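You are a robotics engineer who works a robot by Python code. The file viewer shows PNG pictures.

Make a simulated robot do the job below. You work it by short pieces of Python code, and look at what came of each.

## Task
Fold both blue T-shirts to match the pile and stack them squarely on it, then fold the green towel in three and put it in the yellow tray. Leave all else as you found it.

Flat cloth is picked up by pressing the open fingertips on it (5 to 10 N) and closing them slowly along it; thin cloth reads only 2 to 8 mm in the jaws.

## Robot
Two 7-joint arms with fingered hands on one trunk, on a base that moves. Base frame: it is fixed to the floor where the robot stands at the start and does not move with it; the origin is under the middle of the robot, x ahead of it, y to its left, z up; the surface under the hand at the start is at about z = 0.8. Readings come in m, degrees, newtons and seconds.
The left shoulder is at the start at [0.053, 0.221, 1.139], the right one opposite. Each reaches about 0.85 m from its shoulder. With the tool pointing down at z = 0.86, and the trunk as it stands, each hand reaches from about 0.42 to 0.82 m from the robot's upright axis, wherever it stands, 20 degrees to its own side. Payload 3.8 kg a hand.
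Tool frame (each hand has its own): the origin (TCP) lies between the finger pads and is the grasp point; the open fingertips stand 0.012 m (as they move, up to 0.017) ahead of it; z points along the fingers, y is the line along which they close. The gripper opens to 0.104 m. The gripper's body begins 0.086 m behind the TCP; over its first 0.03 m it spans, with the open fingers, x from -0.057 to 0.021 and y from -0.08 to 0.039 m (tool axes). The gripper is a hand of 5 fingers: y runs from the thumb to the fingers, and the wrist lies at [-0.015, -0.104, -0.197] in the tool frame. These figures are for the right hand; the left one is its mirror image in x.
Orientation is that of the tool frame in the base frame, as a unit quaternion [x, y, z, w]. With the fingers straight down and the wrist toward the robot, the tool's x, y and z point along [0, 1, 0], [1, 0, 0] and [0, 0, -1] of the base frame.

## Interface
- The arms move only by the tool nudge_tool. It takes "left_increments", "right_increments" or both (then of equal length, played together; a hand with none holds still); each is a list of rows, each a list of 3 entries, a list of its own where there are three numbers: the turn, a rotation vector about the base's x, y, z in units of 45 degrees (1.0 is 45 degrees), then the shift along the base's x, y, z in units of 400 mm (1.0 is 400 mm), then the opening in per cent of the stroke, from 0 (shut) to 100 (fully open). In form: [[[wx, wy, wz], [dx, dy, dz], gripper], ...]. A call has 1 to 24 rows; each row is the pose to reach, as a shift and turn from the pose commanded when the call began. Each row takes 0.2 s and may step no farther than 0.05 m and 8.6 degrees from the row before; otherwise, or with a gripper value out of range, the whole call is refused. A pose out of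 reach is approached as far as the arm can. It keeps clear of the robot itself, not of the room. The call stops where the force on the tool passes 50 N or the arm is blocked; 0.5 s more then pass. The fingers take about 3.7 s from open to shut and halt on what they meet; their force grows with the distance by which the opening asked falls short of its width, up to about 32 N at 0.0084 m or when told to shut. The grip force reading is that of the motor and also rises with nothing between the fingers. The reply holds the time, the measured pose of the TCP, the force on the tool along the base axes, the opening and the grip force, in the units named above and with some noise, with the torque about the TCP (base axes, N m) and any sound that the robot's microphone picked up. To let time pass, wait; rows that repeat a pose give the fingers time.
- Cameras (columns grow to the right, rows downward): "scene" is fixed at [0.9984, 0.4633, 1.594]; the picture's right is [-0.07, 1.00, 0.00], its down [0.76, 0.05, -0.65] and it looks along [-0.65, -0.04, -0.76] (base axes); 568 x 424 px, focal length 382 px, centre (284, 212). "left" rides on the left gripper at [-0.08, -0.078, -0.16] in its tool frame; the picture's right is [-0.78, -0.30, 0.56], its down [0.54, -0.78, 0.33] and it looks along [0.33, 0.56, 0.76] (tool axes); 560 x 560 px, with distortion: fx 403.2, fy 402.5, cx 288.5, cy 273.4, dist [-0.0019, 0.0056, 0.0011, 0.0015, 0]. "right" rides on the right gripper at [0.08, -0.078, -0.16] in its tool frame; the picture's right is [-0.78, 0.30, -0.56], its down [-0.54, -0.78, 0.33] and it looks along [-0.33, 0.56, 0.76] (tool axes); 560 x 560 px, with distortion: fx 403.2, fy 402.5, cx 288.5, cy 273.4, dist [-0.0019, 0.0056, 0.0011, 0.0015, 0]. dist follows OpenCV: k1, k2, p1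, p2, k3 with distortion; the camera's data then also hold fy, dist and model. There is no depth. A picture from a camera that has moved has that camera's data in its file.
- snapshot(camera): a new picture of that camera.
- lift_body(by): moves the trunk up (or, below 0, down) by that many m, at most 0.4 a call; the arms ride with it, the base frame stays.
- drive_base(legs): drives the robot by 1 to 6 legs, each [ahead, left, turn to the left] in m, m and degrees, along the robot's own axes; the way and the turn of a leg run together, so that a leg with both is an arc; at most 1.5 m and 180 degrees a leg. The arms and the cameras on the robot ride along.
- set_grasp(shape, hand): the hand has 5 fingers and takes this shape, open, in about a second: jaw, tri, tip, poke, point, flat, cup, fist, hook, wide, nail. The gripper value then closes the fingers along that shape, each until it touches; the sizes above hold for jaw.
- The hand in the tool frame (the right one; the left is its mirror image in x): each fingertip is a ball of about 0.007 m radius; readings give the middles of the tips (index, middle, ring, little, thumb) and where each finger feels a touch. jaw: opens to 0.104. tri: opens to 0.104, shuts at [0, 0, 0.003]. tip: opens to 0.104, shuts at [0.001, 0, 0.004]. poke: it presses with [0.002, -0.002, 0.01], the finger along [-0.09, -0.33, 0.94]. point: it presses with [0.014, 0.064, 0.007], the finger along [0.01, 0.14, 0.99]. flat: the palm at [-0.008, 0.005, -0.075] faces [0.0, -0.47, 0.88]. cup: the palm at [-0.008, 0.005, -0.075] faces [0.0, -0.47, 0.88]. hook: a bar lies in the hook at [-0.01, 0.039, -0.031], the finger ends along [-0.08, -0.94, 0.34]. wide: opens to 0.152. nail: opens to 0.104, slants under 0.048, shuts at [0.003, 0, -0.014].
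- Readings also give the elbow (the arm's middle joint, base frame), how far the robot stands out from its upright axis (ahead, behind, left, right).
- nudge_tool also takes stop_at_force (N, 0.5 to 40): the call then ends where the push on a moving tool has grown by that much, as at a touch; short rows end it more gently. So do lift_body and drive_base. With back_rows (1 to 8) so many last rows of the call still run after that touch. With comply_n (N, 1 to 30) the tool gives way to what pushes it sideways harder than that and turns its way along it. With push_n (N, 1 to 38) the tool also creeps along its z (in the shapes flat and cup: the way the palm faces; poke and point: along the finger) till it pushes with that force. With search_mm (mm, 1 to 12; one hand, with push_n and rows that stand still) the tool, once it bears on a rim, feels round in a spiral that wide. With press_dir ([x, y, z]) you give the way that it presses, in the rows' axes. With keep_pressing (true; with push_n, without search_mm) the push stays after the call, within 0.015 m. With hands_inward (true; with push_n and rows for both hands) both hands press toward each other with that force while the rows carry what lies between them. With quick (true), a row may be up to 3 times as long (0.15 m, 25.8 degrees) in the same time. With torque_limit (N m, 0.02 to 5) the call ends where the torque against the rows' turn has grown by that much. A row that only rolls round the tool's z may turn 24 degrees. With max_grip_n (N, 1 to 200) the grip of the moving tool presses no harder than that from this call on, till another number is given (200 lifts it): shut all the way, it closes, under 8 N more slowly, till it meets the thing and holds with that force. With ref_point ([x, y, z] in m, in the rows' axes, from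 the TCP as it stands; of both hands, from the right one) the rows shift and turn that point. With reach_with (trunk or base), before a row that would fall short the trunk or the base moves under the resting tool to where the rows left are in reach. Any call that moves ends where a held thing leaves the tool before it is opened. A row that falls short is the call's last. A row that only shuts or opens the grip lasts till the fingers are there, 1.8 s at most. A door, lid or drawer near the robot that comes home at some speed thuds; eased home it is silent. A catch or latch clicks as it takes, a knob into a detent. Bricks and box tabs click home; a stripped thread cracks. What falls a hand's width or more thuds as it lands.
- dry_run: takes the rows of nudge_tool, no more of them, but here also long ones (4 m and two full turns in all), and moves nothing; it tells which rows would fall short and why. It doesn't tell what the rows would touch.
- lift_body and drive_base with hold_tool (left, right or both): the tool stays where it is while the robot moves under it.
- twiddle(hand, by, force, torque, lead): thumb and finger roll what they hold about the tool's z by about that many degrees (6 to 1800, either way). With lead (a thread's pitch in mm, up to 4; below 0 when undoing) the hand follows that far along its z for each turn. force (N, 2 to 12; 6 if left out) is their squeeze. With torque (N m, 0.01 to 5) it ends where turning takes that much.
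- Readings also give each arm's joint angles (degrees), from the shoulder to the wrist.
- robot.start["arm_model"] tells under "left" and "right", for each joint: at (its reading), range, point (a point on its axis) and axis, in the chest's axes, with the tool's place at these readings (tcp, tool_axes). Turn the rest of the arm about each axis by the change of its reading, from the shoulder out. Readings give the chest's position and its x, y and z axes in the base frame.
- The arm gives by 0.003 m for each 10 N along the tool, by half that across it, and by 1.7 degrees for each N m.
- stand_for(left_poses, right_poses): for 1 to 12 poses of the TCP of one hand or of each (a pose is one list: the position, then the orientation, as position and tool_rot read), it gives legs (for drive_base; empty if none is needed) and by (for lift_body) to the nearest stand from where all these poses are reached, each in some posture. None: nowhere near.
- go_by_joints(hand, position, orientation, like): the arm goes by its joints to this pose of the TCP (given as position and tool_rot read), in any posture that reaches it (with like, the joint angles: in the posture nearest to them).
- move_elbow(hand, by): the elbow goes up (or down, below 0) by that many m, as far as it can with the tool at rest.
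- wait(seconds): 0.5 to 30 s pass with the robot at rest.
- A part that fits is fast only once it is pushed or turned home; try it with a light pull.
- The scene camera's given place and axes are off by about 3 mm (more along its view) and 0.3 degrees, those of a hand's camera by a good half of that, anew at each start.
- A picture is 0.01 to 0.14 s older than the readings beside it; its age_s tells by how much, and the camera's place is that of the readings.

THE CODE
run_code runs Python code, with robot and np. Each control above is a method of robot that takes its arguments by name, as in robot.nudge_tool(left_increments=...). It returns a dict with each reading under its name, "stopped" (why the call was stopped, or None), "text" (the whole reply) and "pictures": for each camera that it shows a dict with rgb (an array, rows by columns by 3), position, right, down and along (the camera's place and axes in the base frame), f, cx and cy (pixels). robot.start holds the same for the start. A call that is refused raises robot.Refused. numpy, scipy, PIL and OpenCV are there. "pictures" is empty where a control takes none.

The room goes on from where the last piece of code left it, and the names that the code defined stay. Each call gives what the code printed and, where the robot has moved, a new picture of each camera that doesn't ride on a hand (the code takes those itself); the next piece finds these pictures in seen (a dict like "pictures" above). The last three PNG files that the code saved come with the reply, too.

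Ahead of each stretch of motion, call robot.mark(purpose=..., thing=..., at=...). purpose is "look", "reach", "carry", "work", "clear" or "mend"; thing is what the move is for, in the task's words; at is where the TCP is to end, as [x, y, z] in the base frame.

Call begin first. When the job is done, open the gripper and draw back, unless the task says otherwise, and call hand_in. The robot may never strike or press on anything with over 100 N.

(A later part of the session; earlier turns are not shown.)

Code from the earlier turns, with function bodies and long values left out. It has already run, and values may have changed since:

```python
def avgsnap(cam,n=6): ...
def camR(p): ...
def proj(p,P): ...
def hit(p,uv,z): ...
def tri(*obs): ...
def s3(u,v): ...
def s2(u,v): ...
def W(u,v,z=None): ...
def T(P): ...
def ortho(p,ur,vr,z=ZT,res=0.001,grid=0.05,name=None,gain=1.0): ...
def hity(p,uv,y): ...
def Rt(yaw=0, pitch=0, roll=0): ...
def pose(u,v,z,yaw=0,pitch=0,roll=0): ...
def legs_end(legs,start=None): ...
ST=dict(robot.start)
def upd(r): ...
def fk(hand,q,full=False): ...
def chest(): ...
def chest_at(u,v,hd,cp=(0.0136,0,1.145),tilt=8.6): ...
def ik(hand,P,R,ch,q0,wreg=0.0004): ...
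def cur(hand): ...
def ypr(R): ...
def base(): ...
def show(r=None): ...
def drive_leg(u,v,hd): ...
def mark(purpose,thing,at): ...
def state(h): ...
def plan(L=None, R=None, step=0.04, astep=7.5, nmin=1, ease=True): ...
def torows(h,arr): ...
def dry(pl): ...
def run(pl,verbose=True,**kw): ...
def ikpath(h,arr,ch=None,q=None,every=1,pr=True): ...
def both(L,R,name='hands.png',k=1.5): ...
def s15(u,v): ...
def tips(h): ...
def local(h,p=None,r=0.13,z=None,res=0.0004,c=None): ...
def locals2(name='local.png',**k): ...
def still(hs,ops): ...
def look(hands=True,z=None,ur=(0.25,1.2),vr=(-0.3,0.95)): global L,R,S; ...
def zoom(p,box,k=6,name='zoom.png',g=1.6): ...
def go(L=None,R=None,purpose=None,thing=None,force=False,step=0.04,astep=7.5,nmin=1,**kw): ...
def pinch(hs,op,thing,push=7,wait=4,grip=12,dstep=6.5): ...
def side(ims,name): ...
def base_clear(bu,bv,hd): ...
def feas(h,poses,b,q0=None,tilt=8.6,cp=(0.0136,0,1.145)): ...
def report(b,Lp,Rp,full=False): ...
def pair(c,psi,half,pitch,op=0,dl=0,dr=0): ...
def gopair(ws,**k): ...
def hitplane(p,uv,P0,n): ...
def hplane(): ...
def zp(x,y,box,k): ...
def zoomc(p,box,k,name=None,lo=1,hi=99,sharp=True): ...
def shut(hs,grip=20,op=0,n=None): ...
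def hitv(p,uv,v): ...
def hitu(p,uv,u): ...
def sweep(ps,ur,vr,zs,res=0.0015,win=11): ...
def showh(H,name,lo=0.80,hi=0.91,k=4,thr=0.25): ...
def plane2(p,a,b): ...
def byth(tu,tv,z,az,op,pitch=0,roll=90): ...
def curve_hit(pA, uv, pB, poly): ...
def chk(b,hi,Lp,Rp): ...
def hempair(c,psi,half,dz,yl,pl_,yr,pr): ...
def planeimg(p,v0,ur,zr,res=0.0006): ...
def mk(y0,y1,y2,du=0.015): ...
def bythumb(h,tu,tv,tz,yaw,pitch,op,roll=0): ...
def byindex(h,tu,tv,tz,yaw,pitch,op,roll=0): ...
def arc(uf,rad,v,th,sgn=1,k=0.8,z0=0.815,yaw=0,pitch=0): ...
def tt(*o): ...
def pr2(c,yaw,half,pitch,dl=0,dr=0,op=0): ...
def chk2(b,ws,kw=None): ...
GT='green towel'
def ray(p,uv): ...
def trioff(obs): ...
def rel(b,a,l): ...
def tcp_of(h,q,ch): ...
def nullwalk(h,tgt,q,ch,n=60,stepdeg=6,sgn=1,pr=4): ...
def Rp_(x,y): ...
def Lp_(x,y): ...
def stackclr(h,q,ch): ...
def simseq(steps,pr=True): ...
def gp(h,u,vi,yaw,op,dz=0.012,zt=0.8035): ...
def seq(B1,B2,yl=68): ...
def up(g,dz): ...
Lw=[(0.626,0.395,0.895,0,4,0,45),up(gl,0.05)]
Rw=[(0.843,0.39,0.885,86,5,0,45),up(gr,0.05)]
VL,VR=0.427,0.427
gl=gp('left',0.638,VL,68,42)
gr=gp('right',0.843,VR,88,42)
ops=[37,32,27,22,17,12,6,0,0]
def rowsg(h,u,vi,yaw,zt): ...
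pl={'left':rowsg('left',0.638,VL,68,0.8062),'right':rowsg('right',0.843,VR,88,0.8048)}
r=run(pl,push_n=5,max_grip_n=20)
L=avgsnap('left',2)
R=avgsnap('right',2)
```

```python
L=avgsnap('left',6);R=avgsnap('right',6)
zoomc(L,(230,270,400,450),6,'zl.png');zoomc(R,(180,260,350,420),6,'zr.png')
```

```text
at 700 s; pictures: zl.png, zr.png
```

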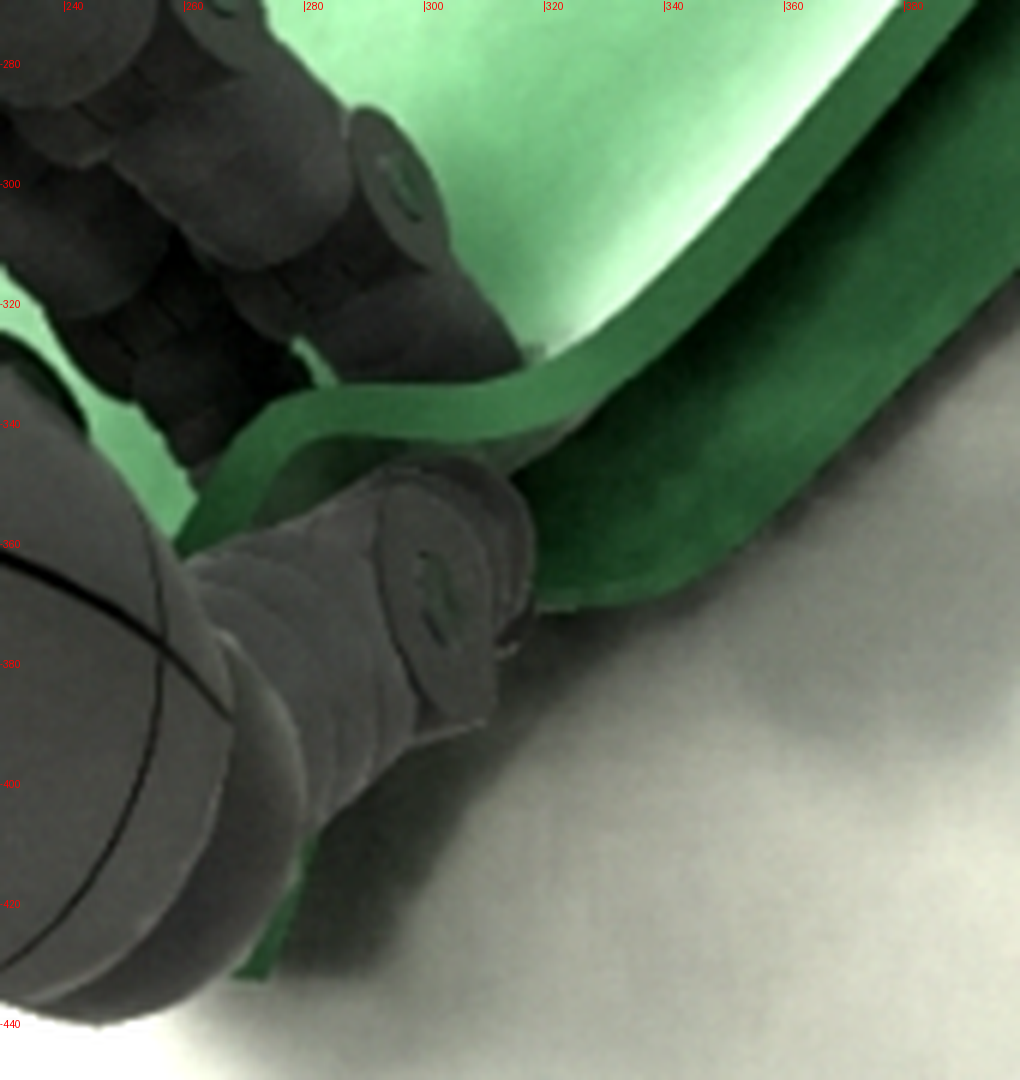

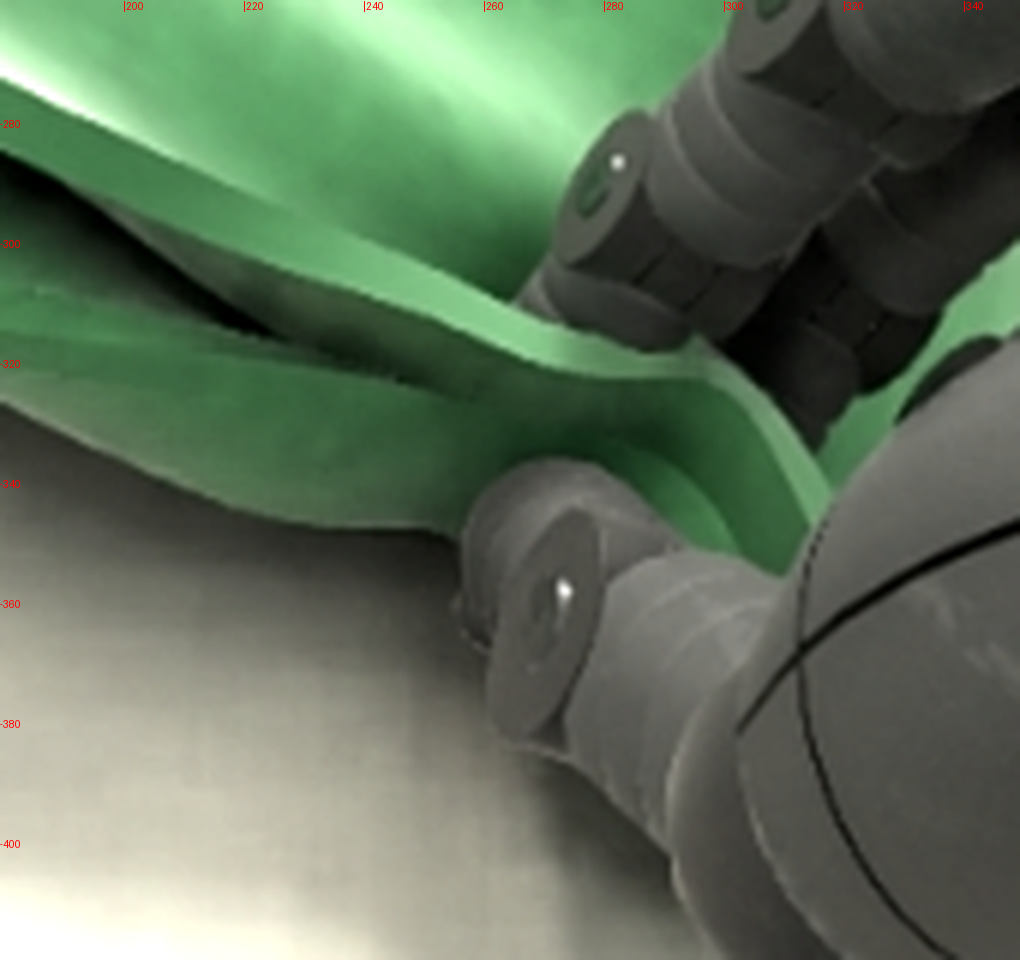

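```python
for uv in [(399,314),(370,343),(345,365),(330,370),(319,371),(281,410),(274,432)]:
    print(uv,[T(hit(L,uv,z)).round(3) for z in (0.802,0.807)])
for uv in [(180,326),(220,345),(255,348)]:
    print(uv,[T(hit(R,uv,z)).round(3) for z in (0.802,0.807)])
print(r['text'][-1500:])
S=avgsnap('scene',4);zoomc(S,(365,70,505,170),8,'z.png')
```

```text
(399, 314) [array([0.677, 0.392, 0.802]), array([0.676, 0.387, 0.807])]
(370, 343) [array([0.658, 0.393, 0.802]), array([0.658, 0.388, 0.807])]
(345, 365) [array([0.643, 0.395, 0.802]), array([0.644, 0.39 , 0.807])]
(330, 370) [array([0.636, 0.399, 0.802]), array([0.637, 0.394, 0.807])]
(319, 371) [array([0.632, 0.404, 0.802]), array([0.633, 0.399, 0.807])]
(281, 410) [array([0.605, 0.405, 0.802]), array([0.607, 0.4  , 0.807])]
(274, 432) [array([0.597, 0.399, 0.802]), array([0.599, 0.394, 0.807])]
(180, 326) [array([0.795, 0.402, 0.802]), array([0.793, 0.397, 0.807])]
(220, 345) [array([0.815, 0.403, 0.802]), array([0.813, 0.399, 0.807])]
(255, 348) [array([0.833, 0.412, 0.802]), array([0.83 , 0.407, 0.807])]
clock: 700.2
left_position: [-0.0543, 0.7528, 0.8146]
left_tool_rot: [-0.328, 0.931, 0.151, -0.057]
left_ft_force: [-0.2, -0.2, 5.6]
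left_mean force: [0.45, 0.02, 4.97]
left_wrist_torque: [0.02, 0.03, -0.04]
left_finger_gap: 0.0059
left_grasp_force: 19.9
left_shape: jaw
left_fingertips: [[-0.0061, 0.0087, 0.0039], [0.0119, 0.0097, 0.0037], [0.028, 0.0059, 0.0011], [0.0416, 0.0064, -0.0122], [-0.0023, -0.0051, 0.0012]]
left_joint angles: [75.7, -11.0, -96.1, 69.5, 18.3, -103.5, 110.5]
left_elbow: [-0.2658, 0.5028, 1.03]
right_position: [0.0472, 0.9356, 0.81]
right_tool_rot: [-0.49, 0.856, 0.143, -0.08]
right_ft_force: [1.1, -0.6, 5.7]
right_mean force: [0.9, -0.89, 4.9]
right_wrist_torque: [0.05, -0.01, 0.0]
right_finger_gap: 0.0117
right_grasp_force: 20.2
right_shape: jaw
right_fingertips: [[0.0061, 0.0121, 0.0036], [-0.0108, 0.0137, 0.0045], [-0.0283, 0.0084, 0.0015], [-0.0429, 0.0094, -0.0124], [0.002, -0.0039, 0.0]]
right_joint angles: [55.0, 24.3, -16.1, 47.8, 77.9, -63.2, -67.1]
right_elbow: [0.205, 0.5371, 0.976]
left joints allow a turn about the tool's z of: [180.0, -20.0]
right joints allow a turn about the tool's z of: [110.0, -10.0]
trunk travel left (down, up): [-0.22, 0.237]
robot x, y, heading: [-0.0786, 0.2179, 99.3]
stands out: [0.74, 0.35, 0.32, 0.44]
chest position: [-0.0832, 0.2308, 1.1467]
chest axes: [[-0.1603, 0.9762, -0.1463], [-0.9868, -0.1621, -0.0001], [-0.0238, 0.1444, 0.9892]]
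stops so far: 1
at 700 s; pictures: z.png
```

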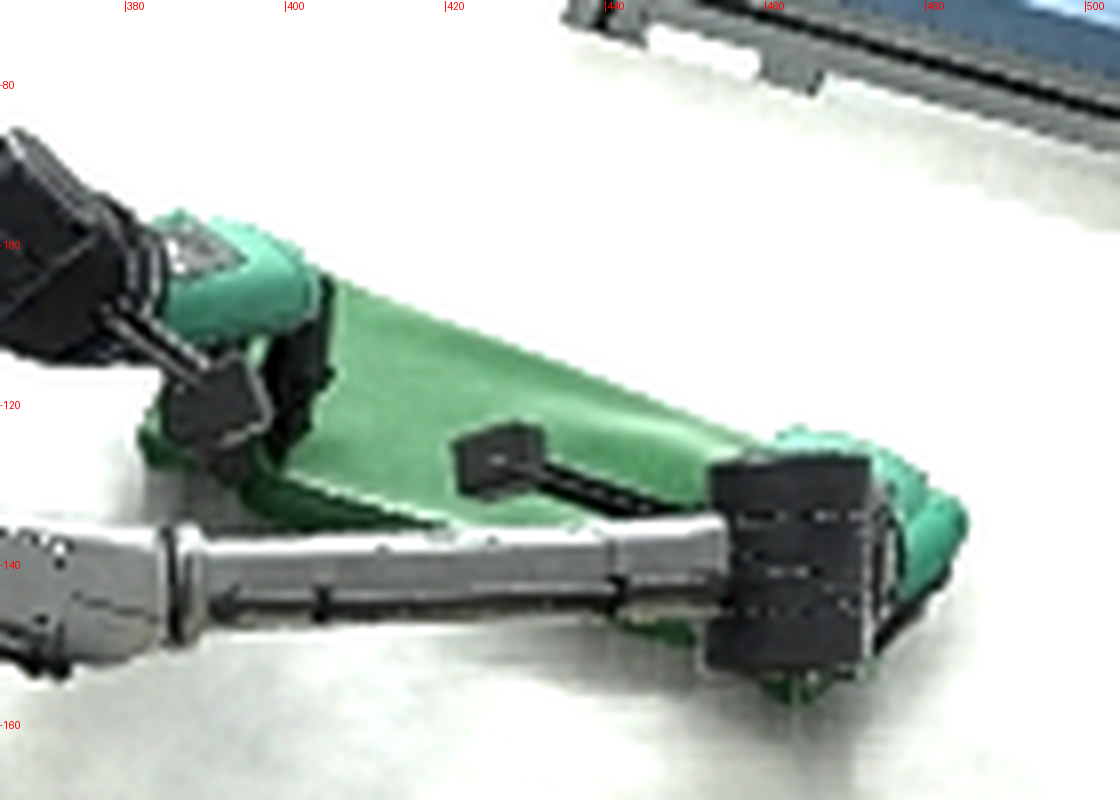

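```python
mark('mend',GT,(0.635,0.412,0.815))
a=bythumb('left',0.622,0.385,0.812,68,20,35);b=bythumb('left',0.621,0.376,0.811,68,18,53);c=bythumb('left',0.621,0.377,0.808,68,7,53)
pl=plan(L=[a,b],nmin=8);print(dry(pl));run(pl,verbose=False)
pl=plan(L=[c],nmin=3);run(pl)
r=upd(robot.nudge_tool(**still(['left'],[53]*4),push_n=8));show(r)
print(tips('left').round(4))
L=avgsnap('left',2);R=avgsnap('right',2);both(L,R)
```

```text
[('every row is in reach', '')]
stopped: None [('stops so far', 1)]
t 704.7 base [ 0.153  0.174 38.2  ] trunk [-0.22, 0.237] out [0.74, 0.35, 0.32, 0.44]
left [0.634 0.41  0.814] [68.1  7.   0.3] F [-0.6 -1.4  2.7] gap 0.0546 gf 0.2 q [  74   -9  -87   70   23 -101  105] el [0.31 0.49 1.02]
right [0.842 0.411 0.81 ] [88.6 19.  -0.2] F [-0.7 -0.5  6.1] gap 0.0073 gf 19.9 q [ 55  24 -16  48  78 -63 -67] el [0.57 0.08 0.98]
stopped: None [('left_mean force', [0.95, -0.79, 5.67]), ('left_touch', [None, None, None, None, [-0.004, -0.0389, 0.0125]]), ('right_mean force', [0.04, -0.68, 5.98]), ('stops so far', 1)]
t 706.0 base [ 0.153  0.174 38.2  ] trunk [-0.22, 0.237] out [0.74, 0.35, 0.32, 0.44]
left [0.634 0.41  0.813] [68.   7.3  0.2] F [-0.5 -1.6  8.1] gap 0.0543 gf 0.0 q [  74   -8  -87   70   22 -100  105] el [0.31 0.49 1.02]
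right [0.841 0.411 0.811] [88.5 19.  -0.3] F [-0.4 -0.2  5.9] gap 0.0073 gf 19.9 q [ 55  24 -16  48  78 -63 -67] el [0.57 0.08 0.98]
[[0.6521 0.4403 0.8132]
 [0.6369 0.4464 0.8139]
 [0.6218 0.4523 0.8178]
 [0.6089 0.4588 0.8303]
 [0.6216 0.3782 0.806 ]]
at 706 s; pictures: scene, hands.png
```

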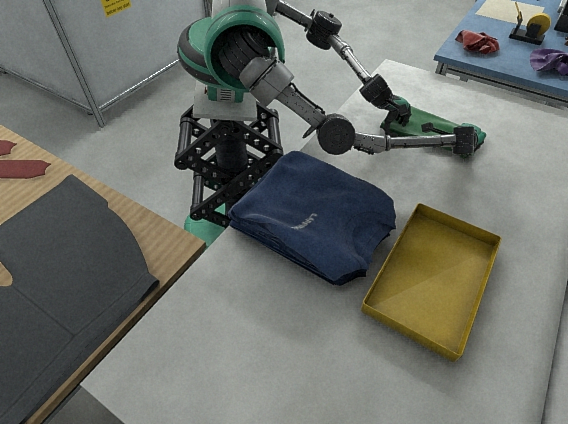

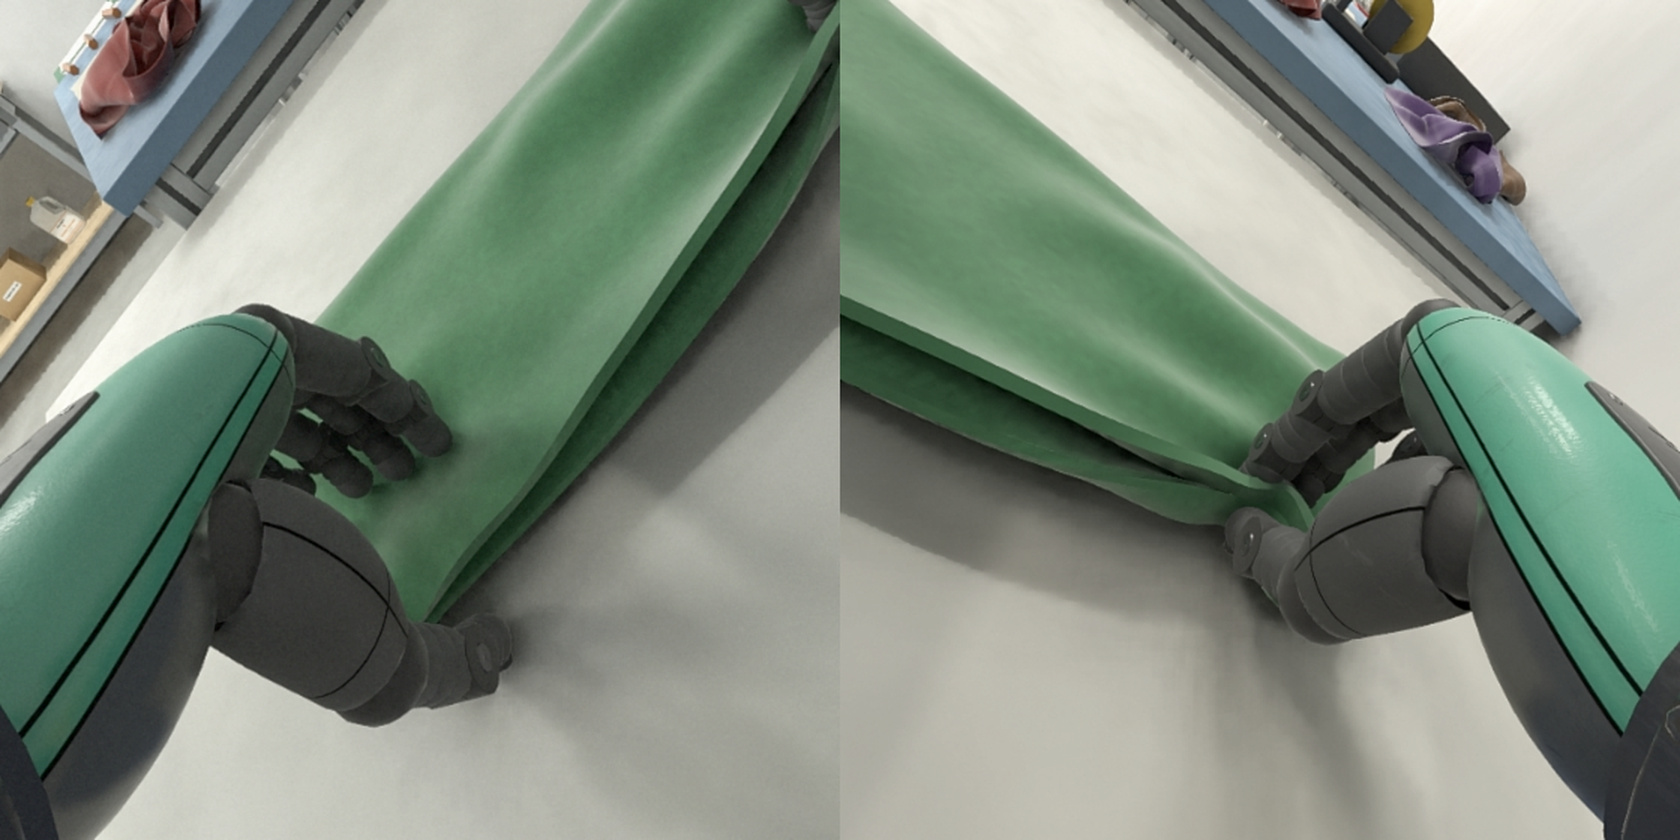

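```python
print(T(np.array(ST['left_wrist_torque'])),T(np.array(ST['left_ft_force'])))
print(T(np.array(ST['right_wrist_torque'])),T(np.array(ST['right_ft_force'])))
print(ST['left_fingertips'],ST['right_fingertips'])
R=avgsnap('right',6);zoomc(R,(180,260,350,420),6,'zr.png')
```

```text
[ 0.06219352  0.01148765 -0.01      ] [-0.47061857 -1.63049629  8.1       ]
[ 0.03775159 -0.04769505  0.        ] [-0.35018581 -0.19331295  5.9       ]
[[-0.0057, 0.0345, 0.0046], [0.0107, 0.0345, 0.0039], [0.0269, 0.0348, 0.0001], [0.0413, 0.0376, -0.0121], [-0.0007, -0.0349, 0.003]] [[0.0057, 0.0111, 0.004], [-0.0105, 0.0124, 0.0044], [-0.0284, 0.0059, 0.0011], [-0.0426, 0.0066, -0.0117], [0.0032, -0.005, -0.0001]]
at 706 s; pictures: zr.png
```

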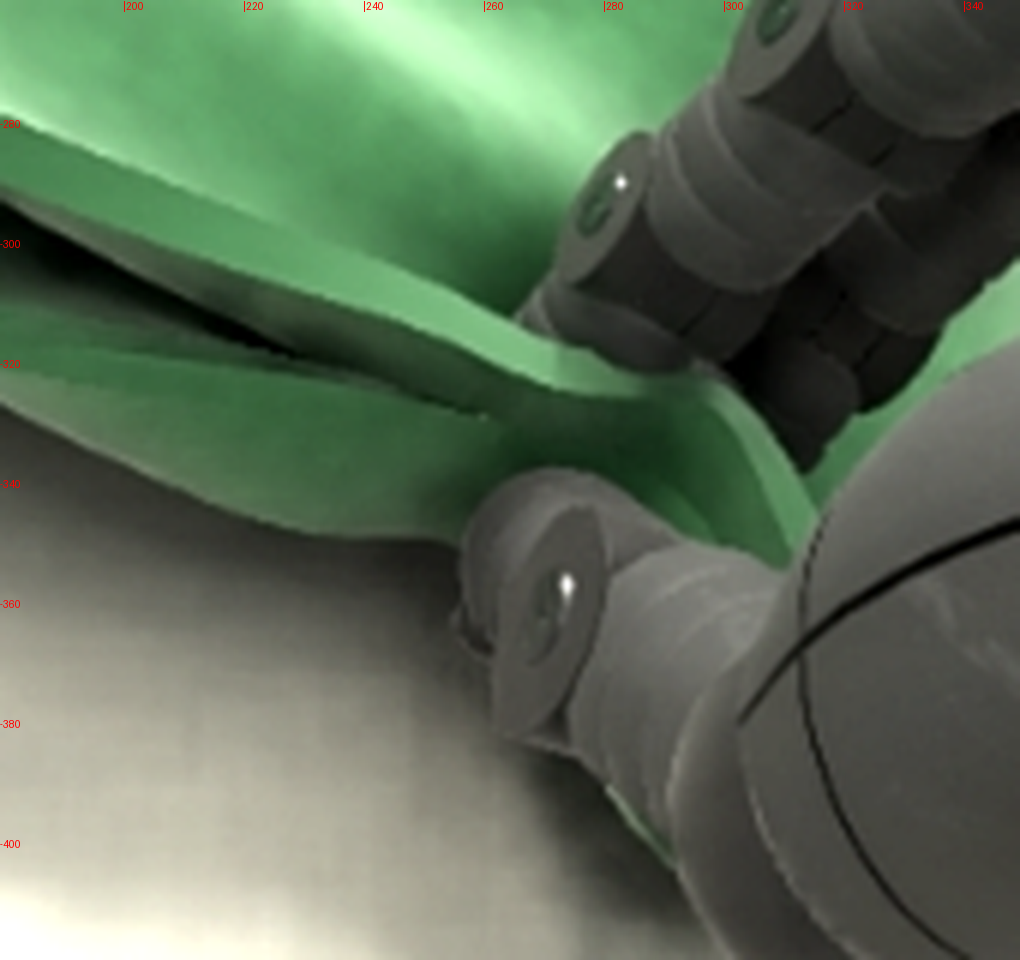

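```python
tab=[(48,8),(43,9),(38,10),(33,11.3),(28,13),(23,15),(18,18),(13,22),(8,25),(0,26),(0,26),(0,26)]
rows=[]
for i,(o,p) in enumerate(tab):
    oo=max(o,6);hh=0.0075+0.052*oo/100;k=min(1,(53-oo)/47)
    zt=np.interp(oo,[6,15,35,53],[0.001,0.0015,0.003,0.003])
    ti=T(Rt(68,p,0)@np.array([-0.006,hh,0.0042]));tt=T(Rt(68,p,0)@np.array([0,-hh,zt]))
    rows.append((0.652-0.002*k-ti[0],0.4403-0.006*k-ti[1],0.806-tt[2],68,p,0,o))
pl={'left':np.array(rows)};print(pl['left'].round(4)[[0,4,8,9]],dry(pl))
mark('mend',GT,tuple(rows[-1][:3]))
r=run(pl,push_n=7,max_grip_n=20)
print(tips('left').round(4),ST['left_fingertips'])
L=avgsnap('left',6);R=avgsnap('right',2);both(L,R);zoomc(L,(230,270,400,450),6,'zl.png')
```

```text
[[ 0.634   0.4116  0.8135 68.      8.      0.     48.    ]
 [ 0.637   0.4186  0.8134 68.     13.      0.     28.    ]
 [ 0.6399  0.4254  0.8119 68.     25.      0.      8.    ]
 [ 0.6402  0.426   0.8116 68.     26.      0.      0.    ]] [('every row is in reach', '')]
stopped: None [('left_mean force', [2.01, -0.98, 7.01]), ('right_mean force', [0.08, -0.25, 5.9]), ('stops so far', 1)]
t 708.9 base [ 0.153  0.174 38.2  ] trunk [-0.22, 0.237] out [0.74, 0.35, 0.32, 0.44]
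left [0.64  0.425 0.813] [67.9 25.9 -0.3] F [ 0.4 -1.6  6.7] gap 0.0101 gf 19.6 q [  73  -12  -98   66   10 -104  111] el [0.31 0.47 1.02]
right [0.841 0.411 0.811] [88.5 19.  -0.3] F [-0.1 -0.4  5.9] gap 0.007 gf 19.9 q [ 55  24 -16  48  78 -63 -67] el [0.57 0.08 0.98]
[[0.6505 0.4355 0.8149]
 [0.6345 0.4411 0.8147]
 [0.6172 0.4435 0.8161]
 [0.6028 0.4434 0.8273]
 [0.6416 0.421  0.8126]] [[-0.0058, 0.0134, 0.0041], [0.0112, 0.0125, 0.0038], [0.0281, 0.0093, 0.0006], [0.0413, 0.0093, -0.012], [-0.003, -0.0027, -0.0012]]
at 709 s; pictures: scene, hands.png, zl.png
```

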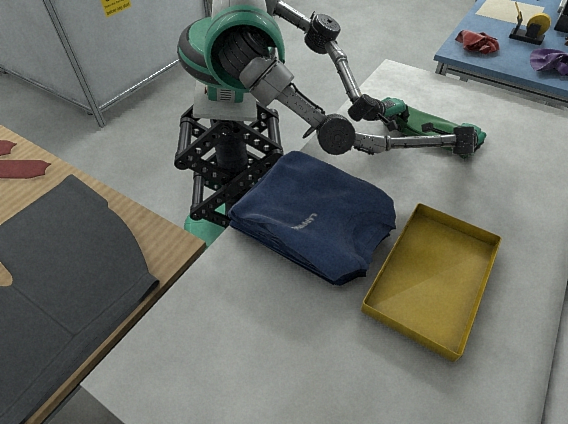

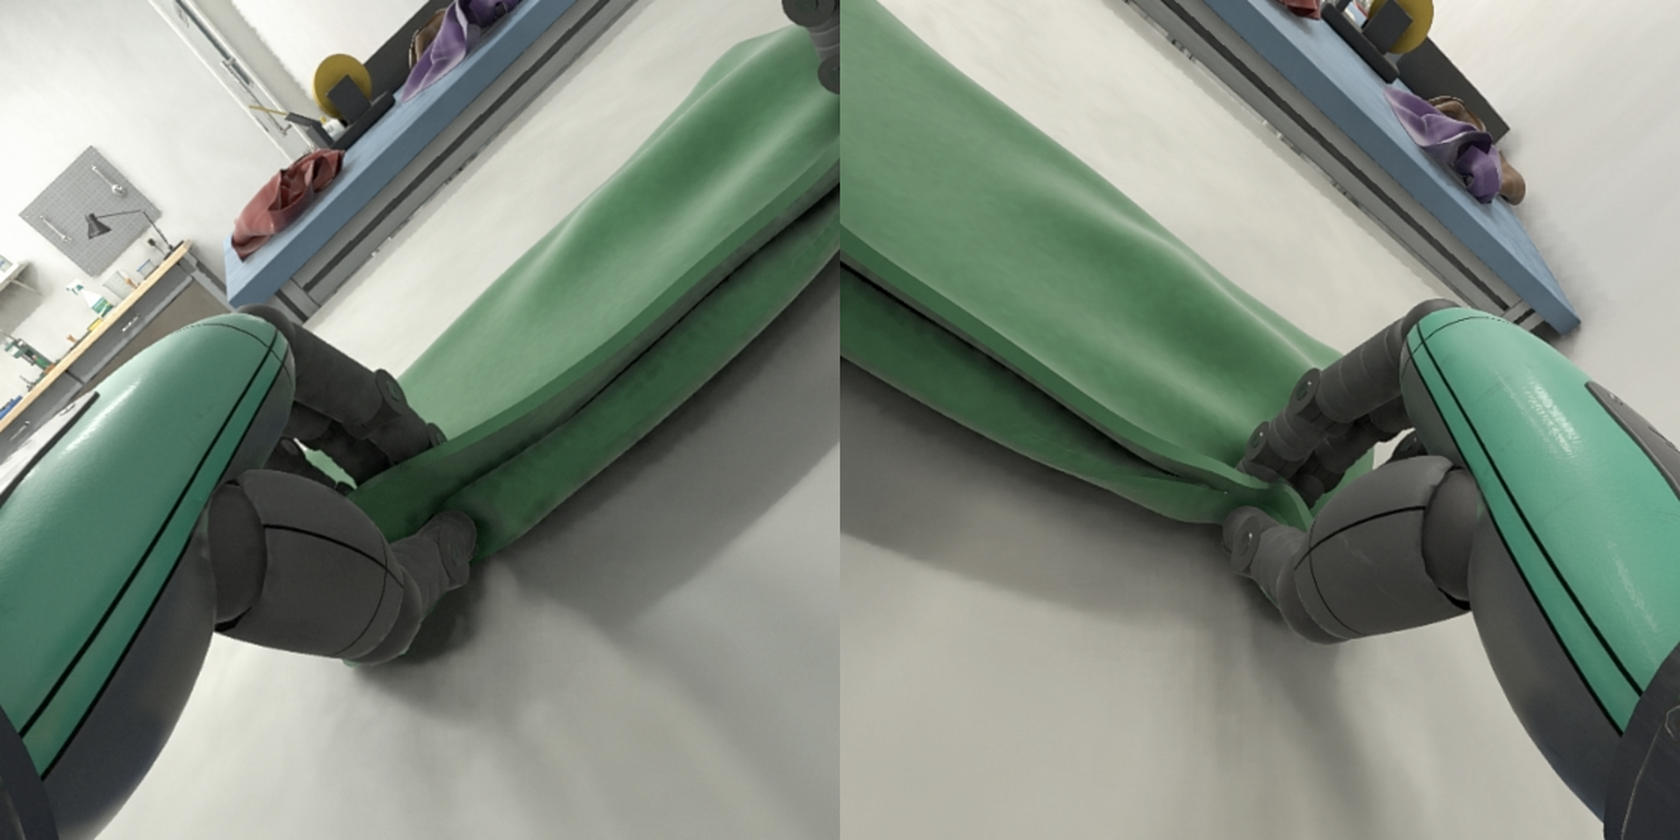

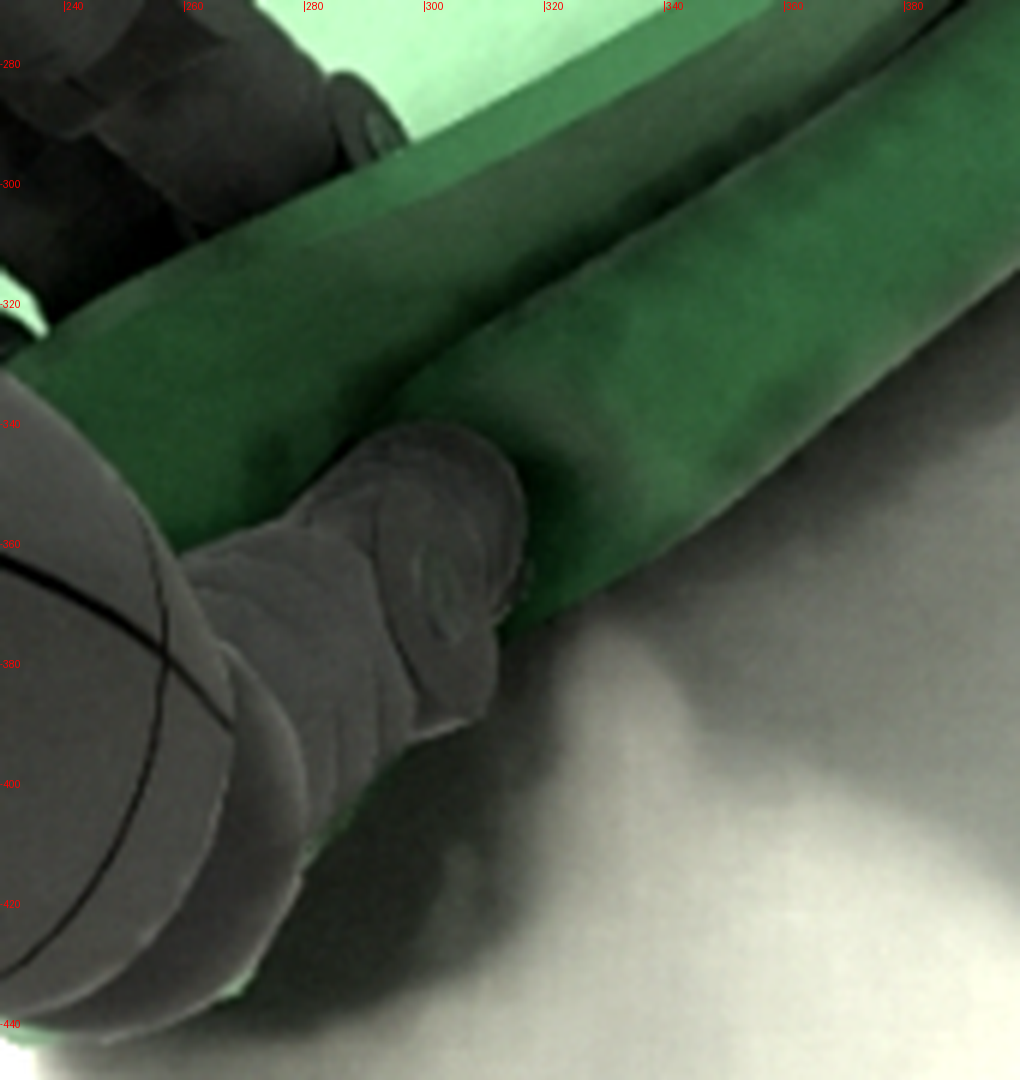

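```python
def tw(c,yb,pitch,hang,op=0,half=0.1005,dl=-22,dr=-1.5,dp=4):
    l,r=[list(x) for x in pr2(c,yb,half,pitch,dl,dr,op)]
    f=np.array([np.cos(np.radians(yb)),np.sin(np.radians(yb))]);o=0.007*(1-hang)
    l[0]+=o*f[0];l[1]+=o*f[1];r[0]-=o*f[0];r[1]-=o*f[1];l[2]-=0.006*hang;r[2]+=0.006*hang;l[4]+=dp/2;r[4]-=dp/2
    return tuple(l),tuple(r)
B1=base();B2=(0.19,0.14,-8)
w=[tw((0.7405,0.425,0.845),90,22,0.2),tw((0.7405,0.45,0.895),88,22,0.6),tw((0.742,0.50,0.96),80,22,1),tw((0.745,0.53,1.02),62,22,1),tw((0.748,0.53,1.06),46,22,1)]
simseq([('lift',B1)+x for x in w])
go(L=[x[0] for x in w[:2]],R=[x[1] for x in w[:2]],purpose='carry',thing=GT,step=0.02)
L=avgsnap('left',2);R=avgsnap('right',2);both(L,R);S=avgsnap('scene',4);zoomc(S,(365,60,505,170),8,'z.png')
```

```text
lift   | l e0 m9(j6) el[0.31 0.48 1.03] clr0.17 | r e0 m32(j4) el[0.57 0.08 0.98] clr0.02 
lift   | l e0 m8(j6) el[0.3  0.51 1.05] clr0.21 | r e0 m35(j4) el[0.58 0.09 1.  ] clr0.04 
lift   | l e0 m16(j6) el[0.27 0.57 1.09] clr0.31 | r e0 m39(j4) el[0.59 0.11 1.02] clr0.06 
lift   | l e0 m37(j6) el[0.22 0.62 1.11] clr0.42 | r e0 m45(j2) el[0.59 0.11 1.01] clr0.06 
lift   | l e0 m51(j2) el[0.2  0.64 1.13] clr0.50 | r e0 m38(j6) el[0.59 0.11 1.01] clr0.06 
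stopped: None [('stops so far', 1)]
t 711.3 base [ 0.153  0.174 38.2  ] trunk [-0.22, 0.237] out [0.76, 0.35, 0.32, 0.41]
left [0.64  0.457 0.889] [66.2 24.1  0.4] F [-0.2 -0.6  0.8] gap 0.0073 gf 20.4 q [  80   -4  -90   78   13 -108  102] el [0.3  0.51 1.05]
right [0.842 0.444 0.895] [86.2 19.9  0.6] F [-0.4  0.1 -0.3] gap 0.0066 gf 20.2 q [ 61  24 -18  54  74 -66 -53] el [0.58 0.09 1.  ]
at 711 s; pictures: scene, hands.png, z.png
```

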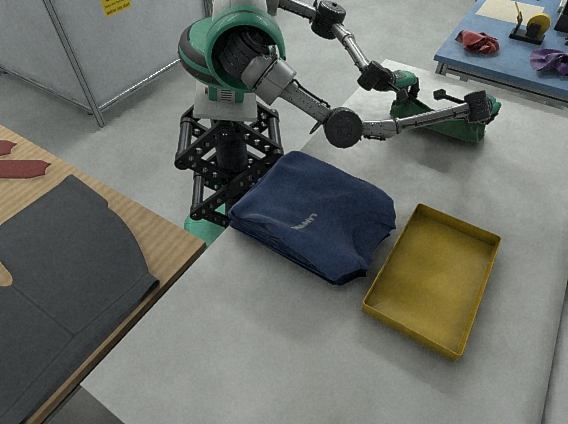

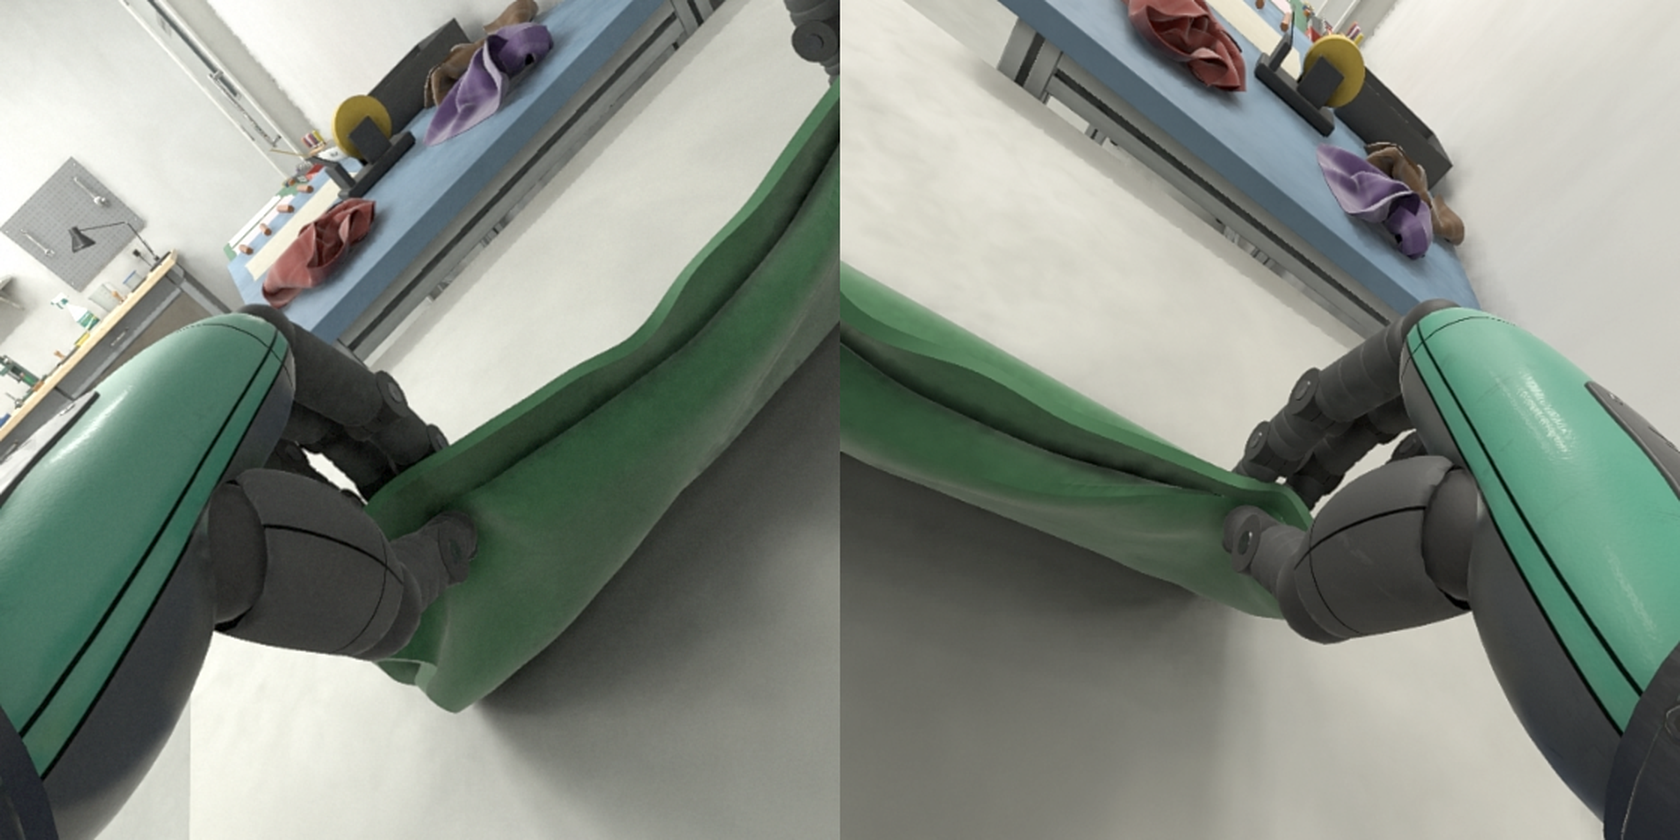

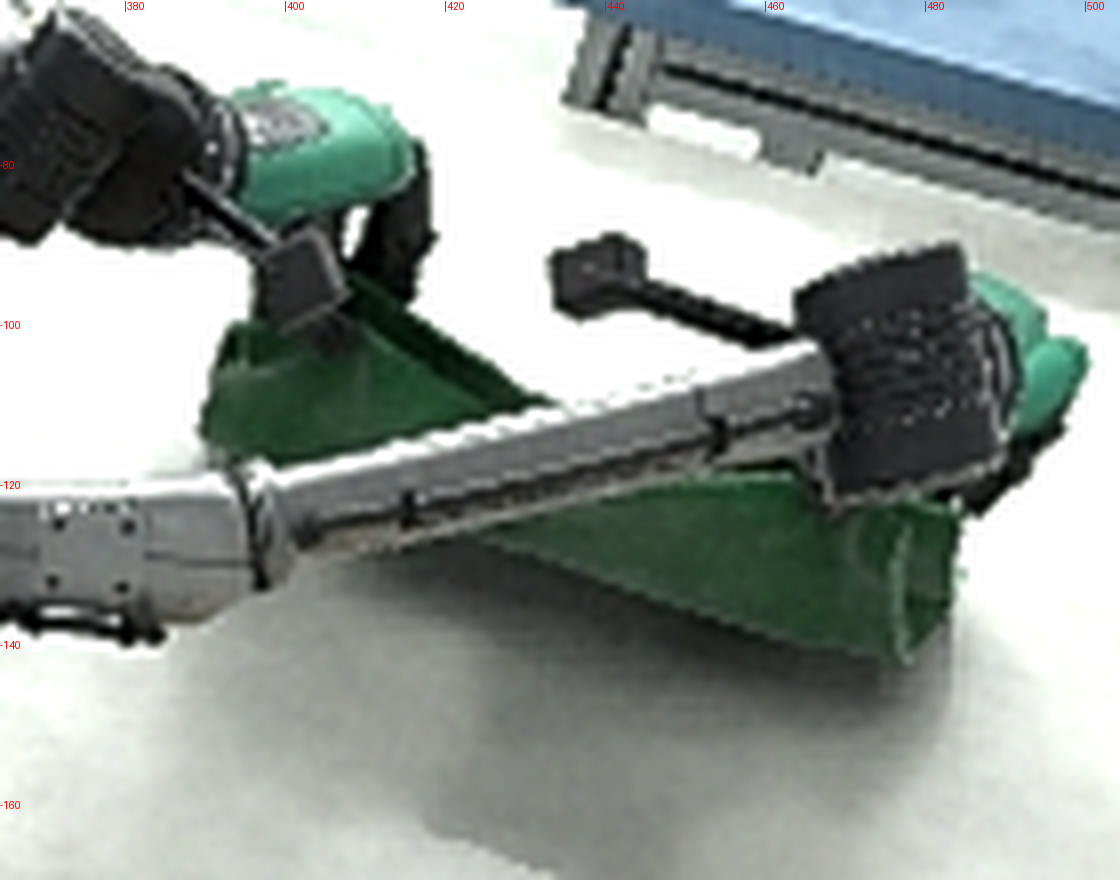

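```python
go(L=[x[0] for x in w[2:]],R=[x[1] for x in w[2:]],purpose='carry',thing=GT,step=0.025,astep=5)
L=avgsnap('left',2);R=avgsnap('right',2);both(L,R);S=avgsnap('scene',4);zoomc(S,(365,10,525,150),6,'z.png')
```

```text
stopped: None [('stops so far', 1)]
t 714.2 base [ 0.153  0.174 38.2  ] trunk [-0.22, 0.237] out [0.74, 0.35, 0.4, 0.41]
left [0.676 0.6   1.055] [24.1 23.7 -0. ] F [ 0.  -0.9  0.7] gap 0.0066 gf 20.4 q [ 93  28 -75  89  39 -61  54] el [0.2  0.64 1.12]
right [0.821 0.46  1.066] [44.8 20.2 -0.5] F [-0.5  0.2 -0.3] gap 0.0048 gf 19.9 q [ 66  25 -26  88  28 -76  18] el [0.59 0.1  1.02]
at 715 s; pictures: scene, hands.png, z.png
```

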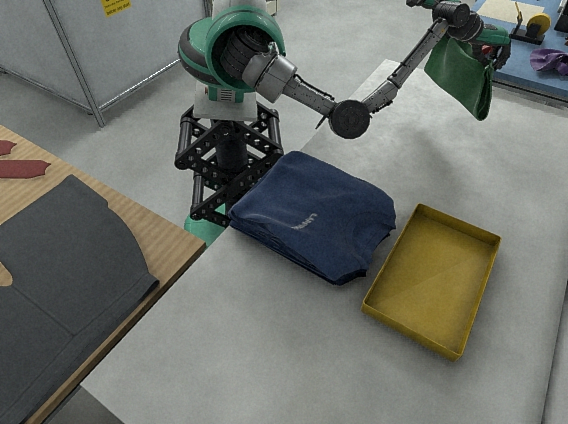

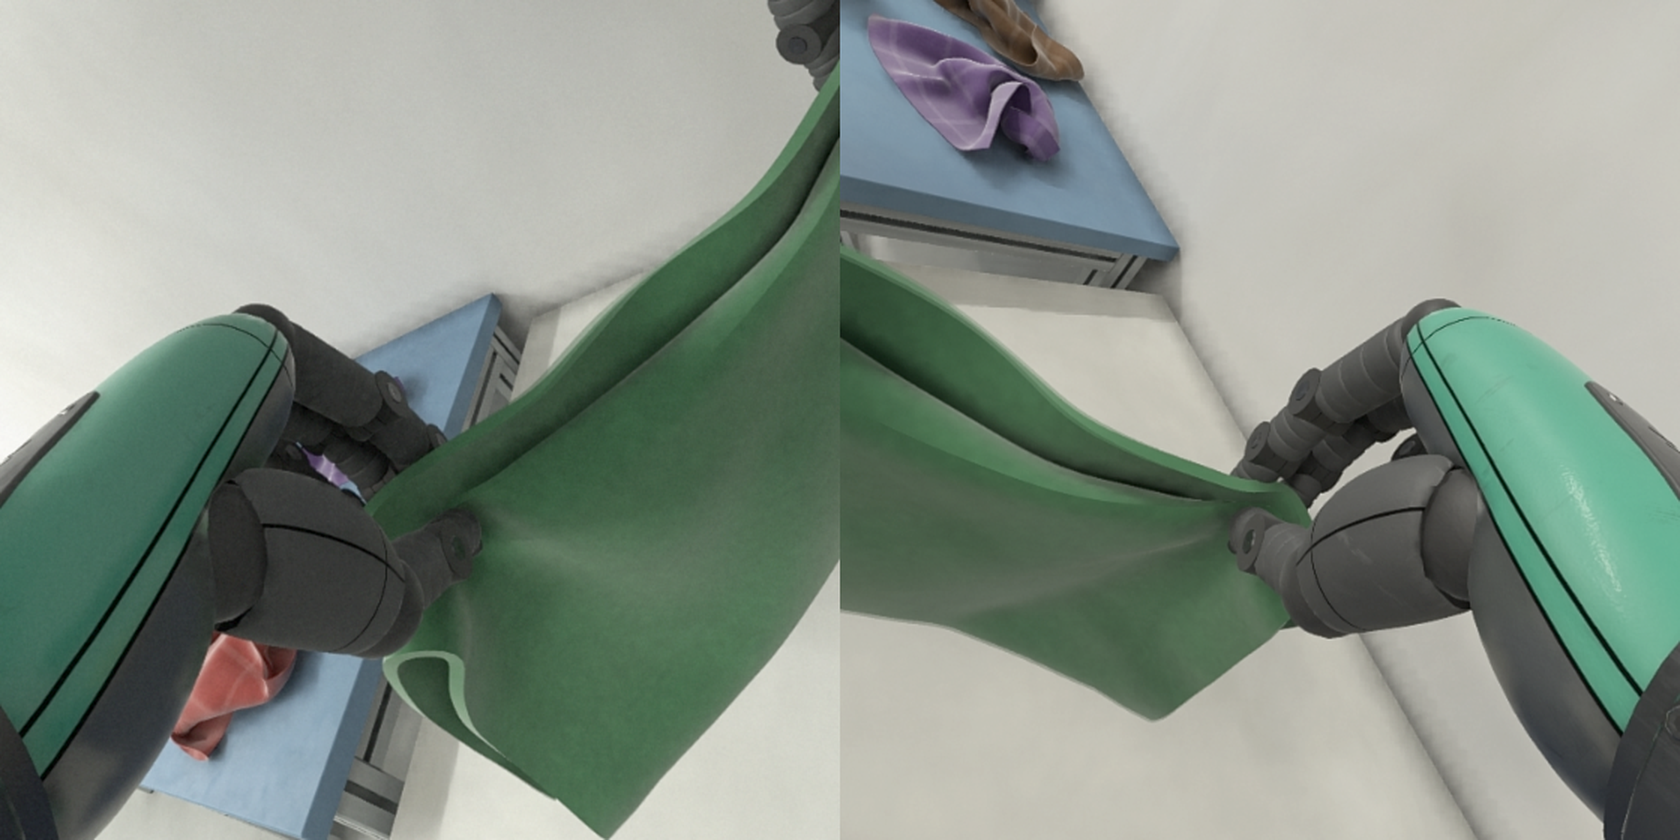

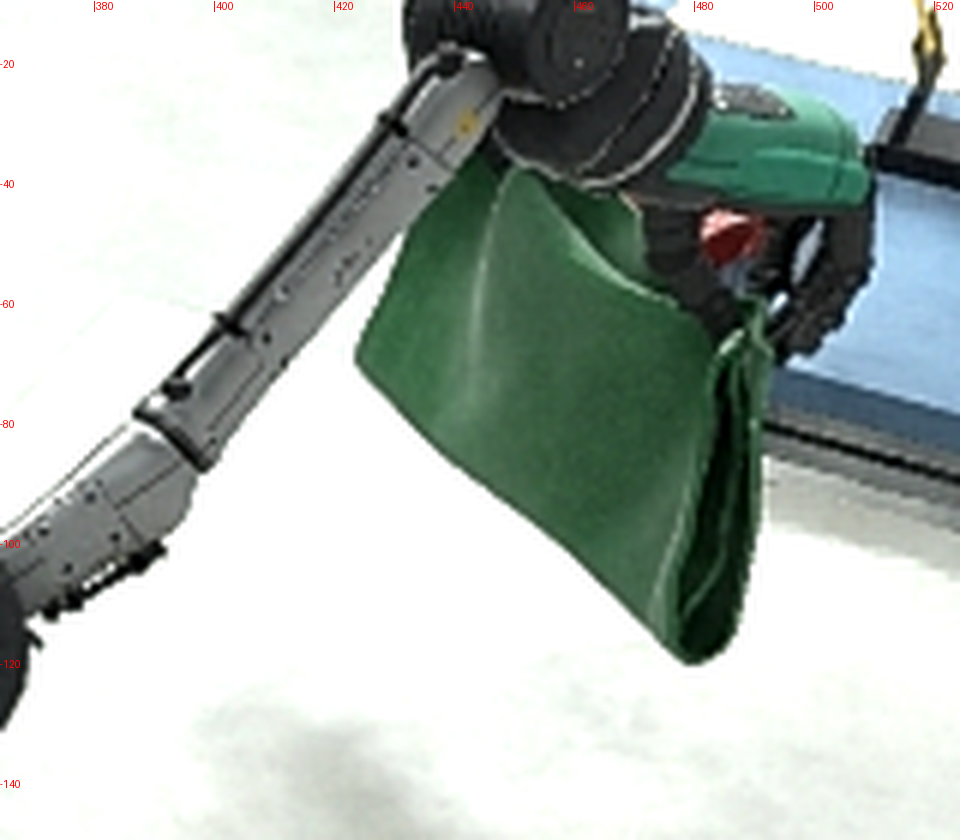

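```python
print([ (T(x[0]).round(3),np.round(x[1],3)) for x in (tri((S,(478,119)),Rp_(1158,720)),tri((S,(423.7,69)),Lp_(608,838)))])
b=base();B2=(0.19,0.14,-8)
def ride(p,b,b2):
    a=np.radians(b2[2]-b[2]);d=np.array(p[:2])-b[:2];return np.array(b2[:2])+np.array([[np.cos(a),-np.sin(a)],[np.sin(a),np.cos(a)]])@d
print(ride(state('left'),b,B2),ride(state('right'),b,B2),ride(T(np.array(ST['right_elbow'])),b,B2),drive_leg(*B2))
for t in np.linspace(0,1,5): print(base_clear(*(np.array(b)*(1-t)+np.array(B2)*t)))
```

```text
[(array([0.857, 0.424, 0.928]), array([0.003, 0.003])), (array([0.627, 0.61 , 0.927]), array([0.006, 0.006]))]
[0.85977763 0.05686395] [ 0.85864317 -0.14450862] [ 0.43720122 -0.22984283] [0.02779592847350335, -0.04381466291904365, -46.199999999999996]
(np.float64(0.233), np.float64(0.083))
(np.float64(0.198), np.float64(0.082))
(np.float64(0.169), np.float64(0.089))
(np.float64(0.146), np.float64(0.101))
(np.float64(0.129), np.float64(0.083))
at 715 s; pictures: none, as the robot has not moved
```

```python
B2=(0.19,0.13,-8)
mark('carry',GT,(0.86,-0.154,1.066))
r=robot.drive_base(legs=[drive_leg(*B2)]);upd(r);show(r)
L=avgsnap('left',3);R=avgsnap('right',3);both(L,R);S=avgsnap('scene',4);zoomc(S,(300,100,568,380),4,'z.png')
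```

```text
stopped: None [('stops so far', 1)]
t 717.9 base [ 0.191  0.132 -7.3  ] trunk [-0.22, 0.237] out [0.74, 0.36, 0.4, 0.41]
left [0.859 0.058 1.055] [-21.2  23.9  -0.1] F [-0.7 -0.6  0.7] gap 0.0064 gf 20.6 q [ 93  28 -75  90  39 -62  54] el [0.55 0.42 1.12]
right [ 0.861 -0.143  1.066] [-1.1 20.2 -0.1] F [-0.1  0.3 -0.1] gap 0.0044 gf 20.7 q [ 66  25 -26  88  28 -76  18] el [ 0.44 -0.23  1.02]
at 718 s; pictures: scene, hands.png, z.png
```

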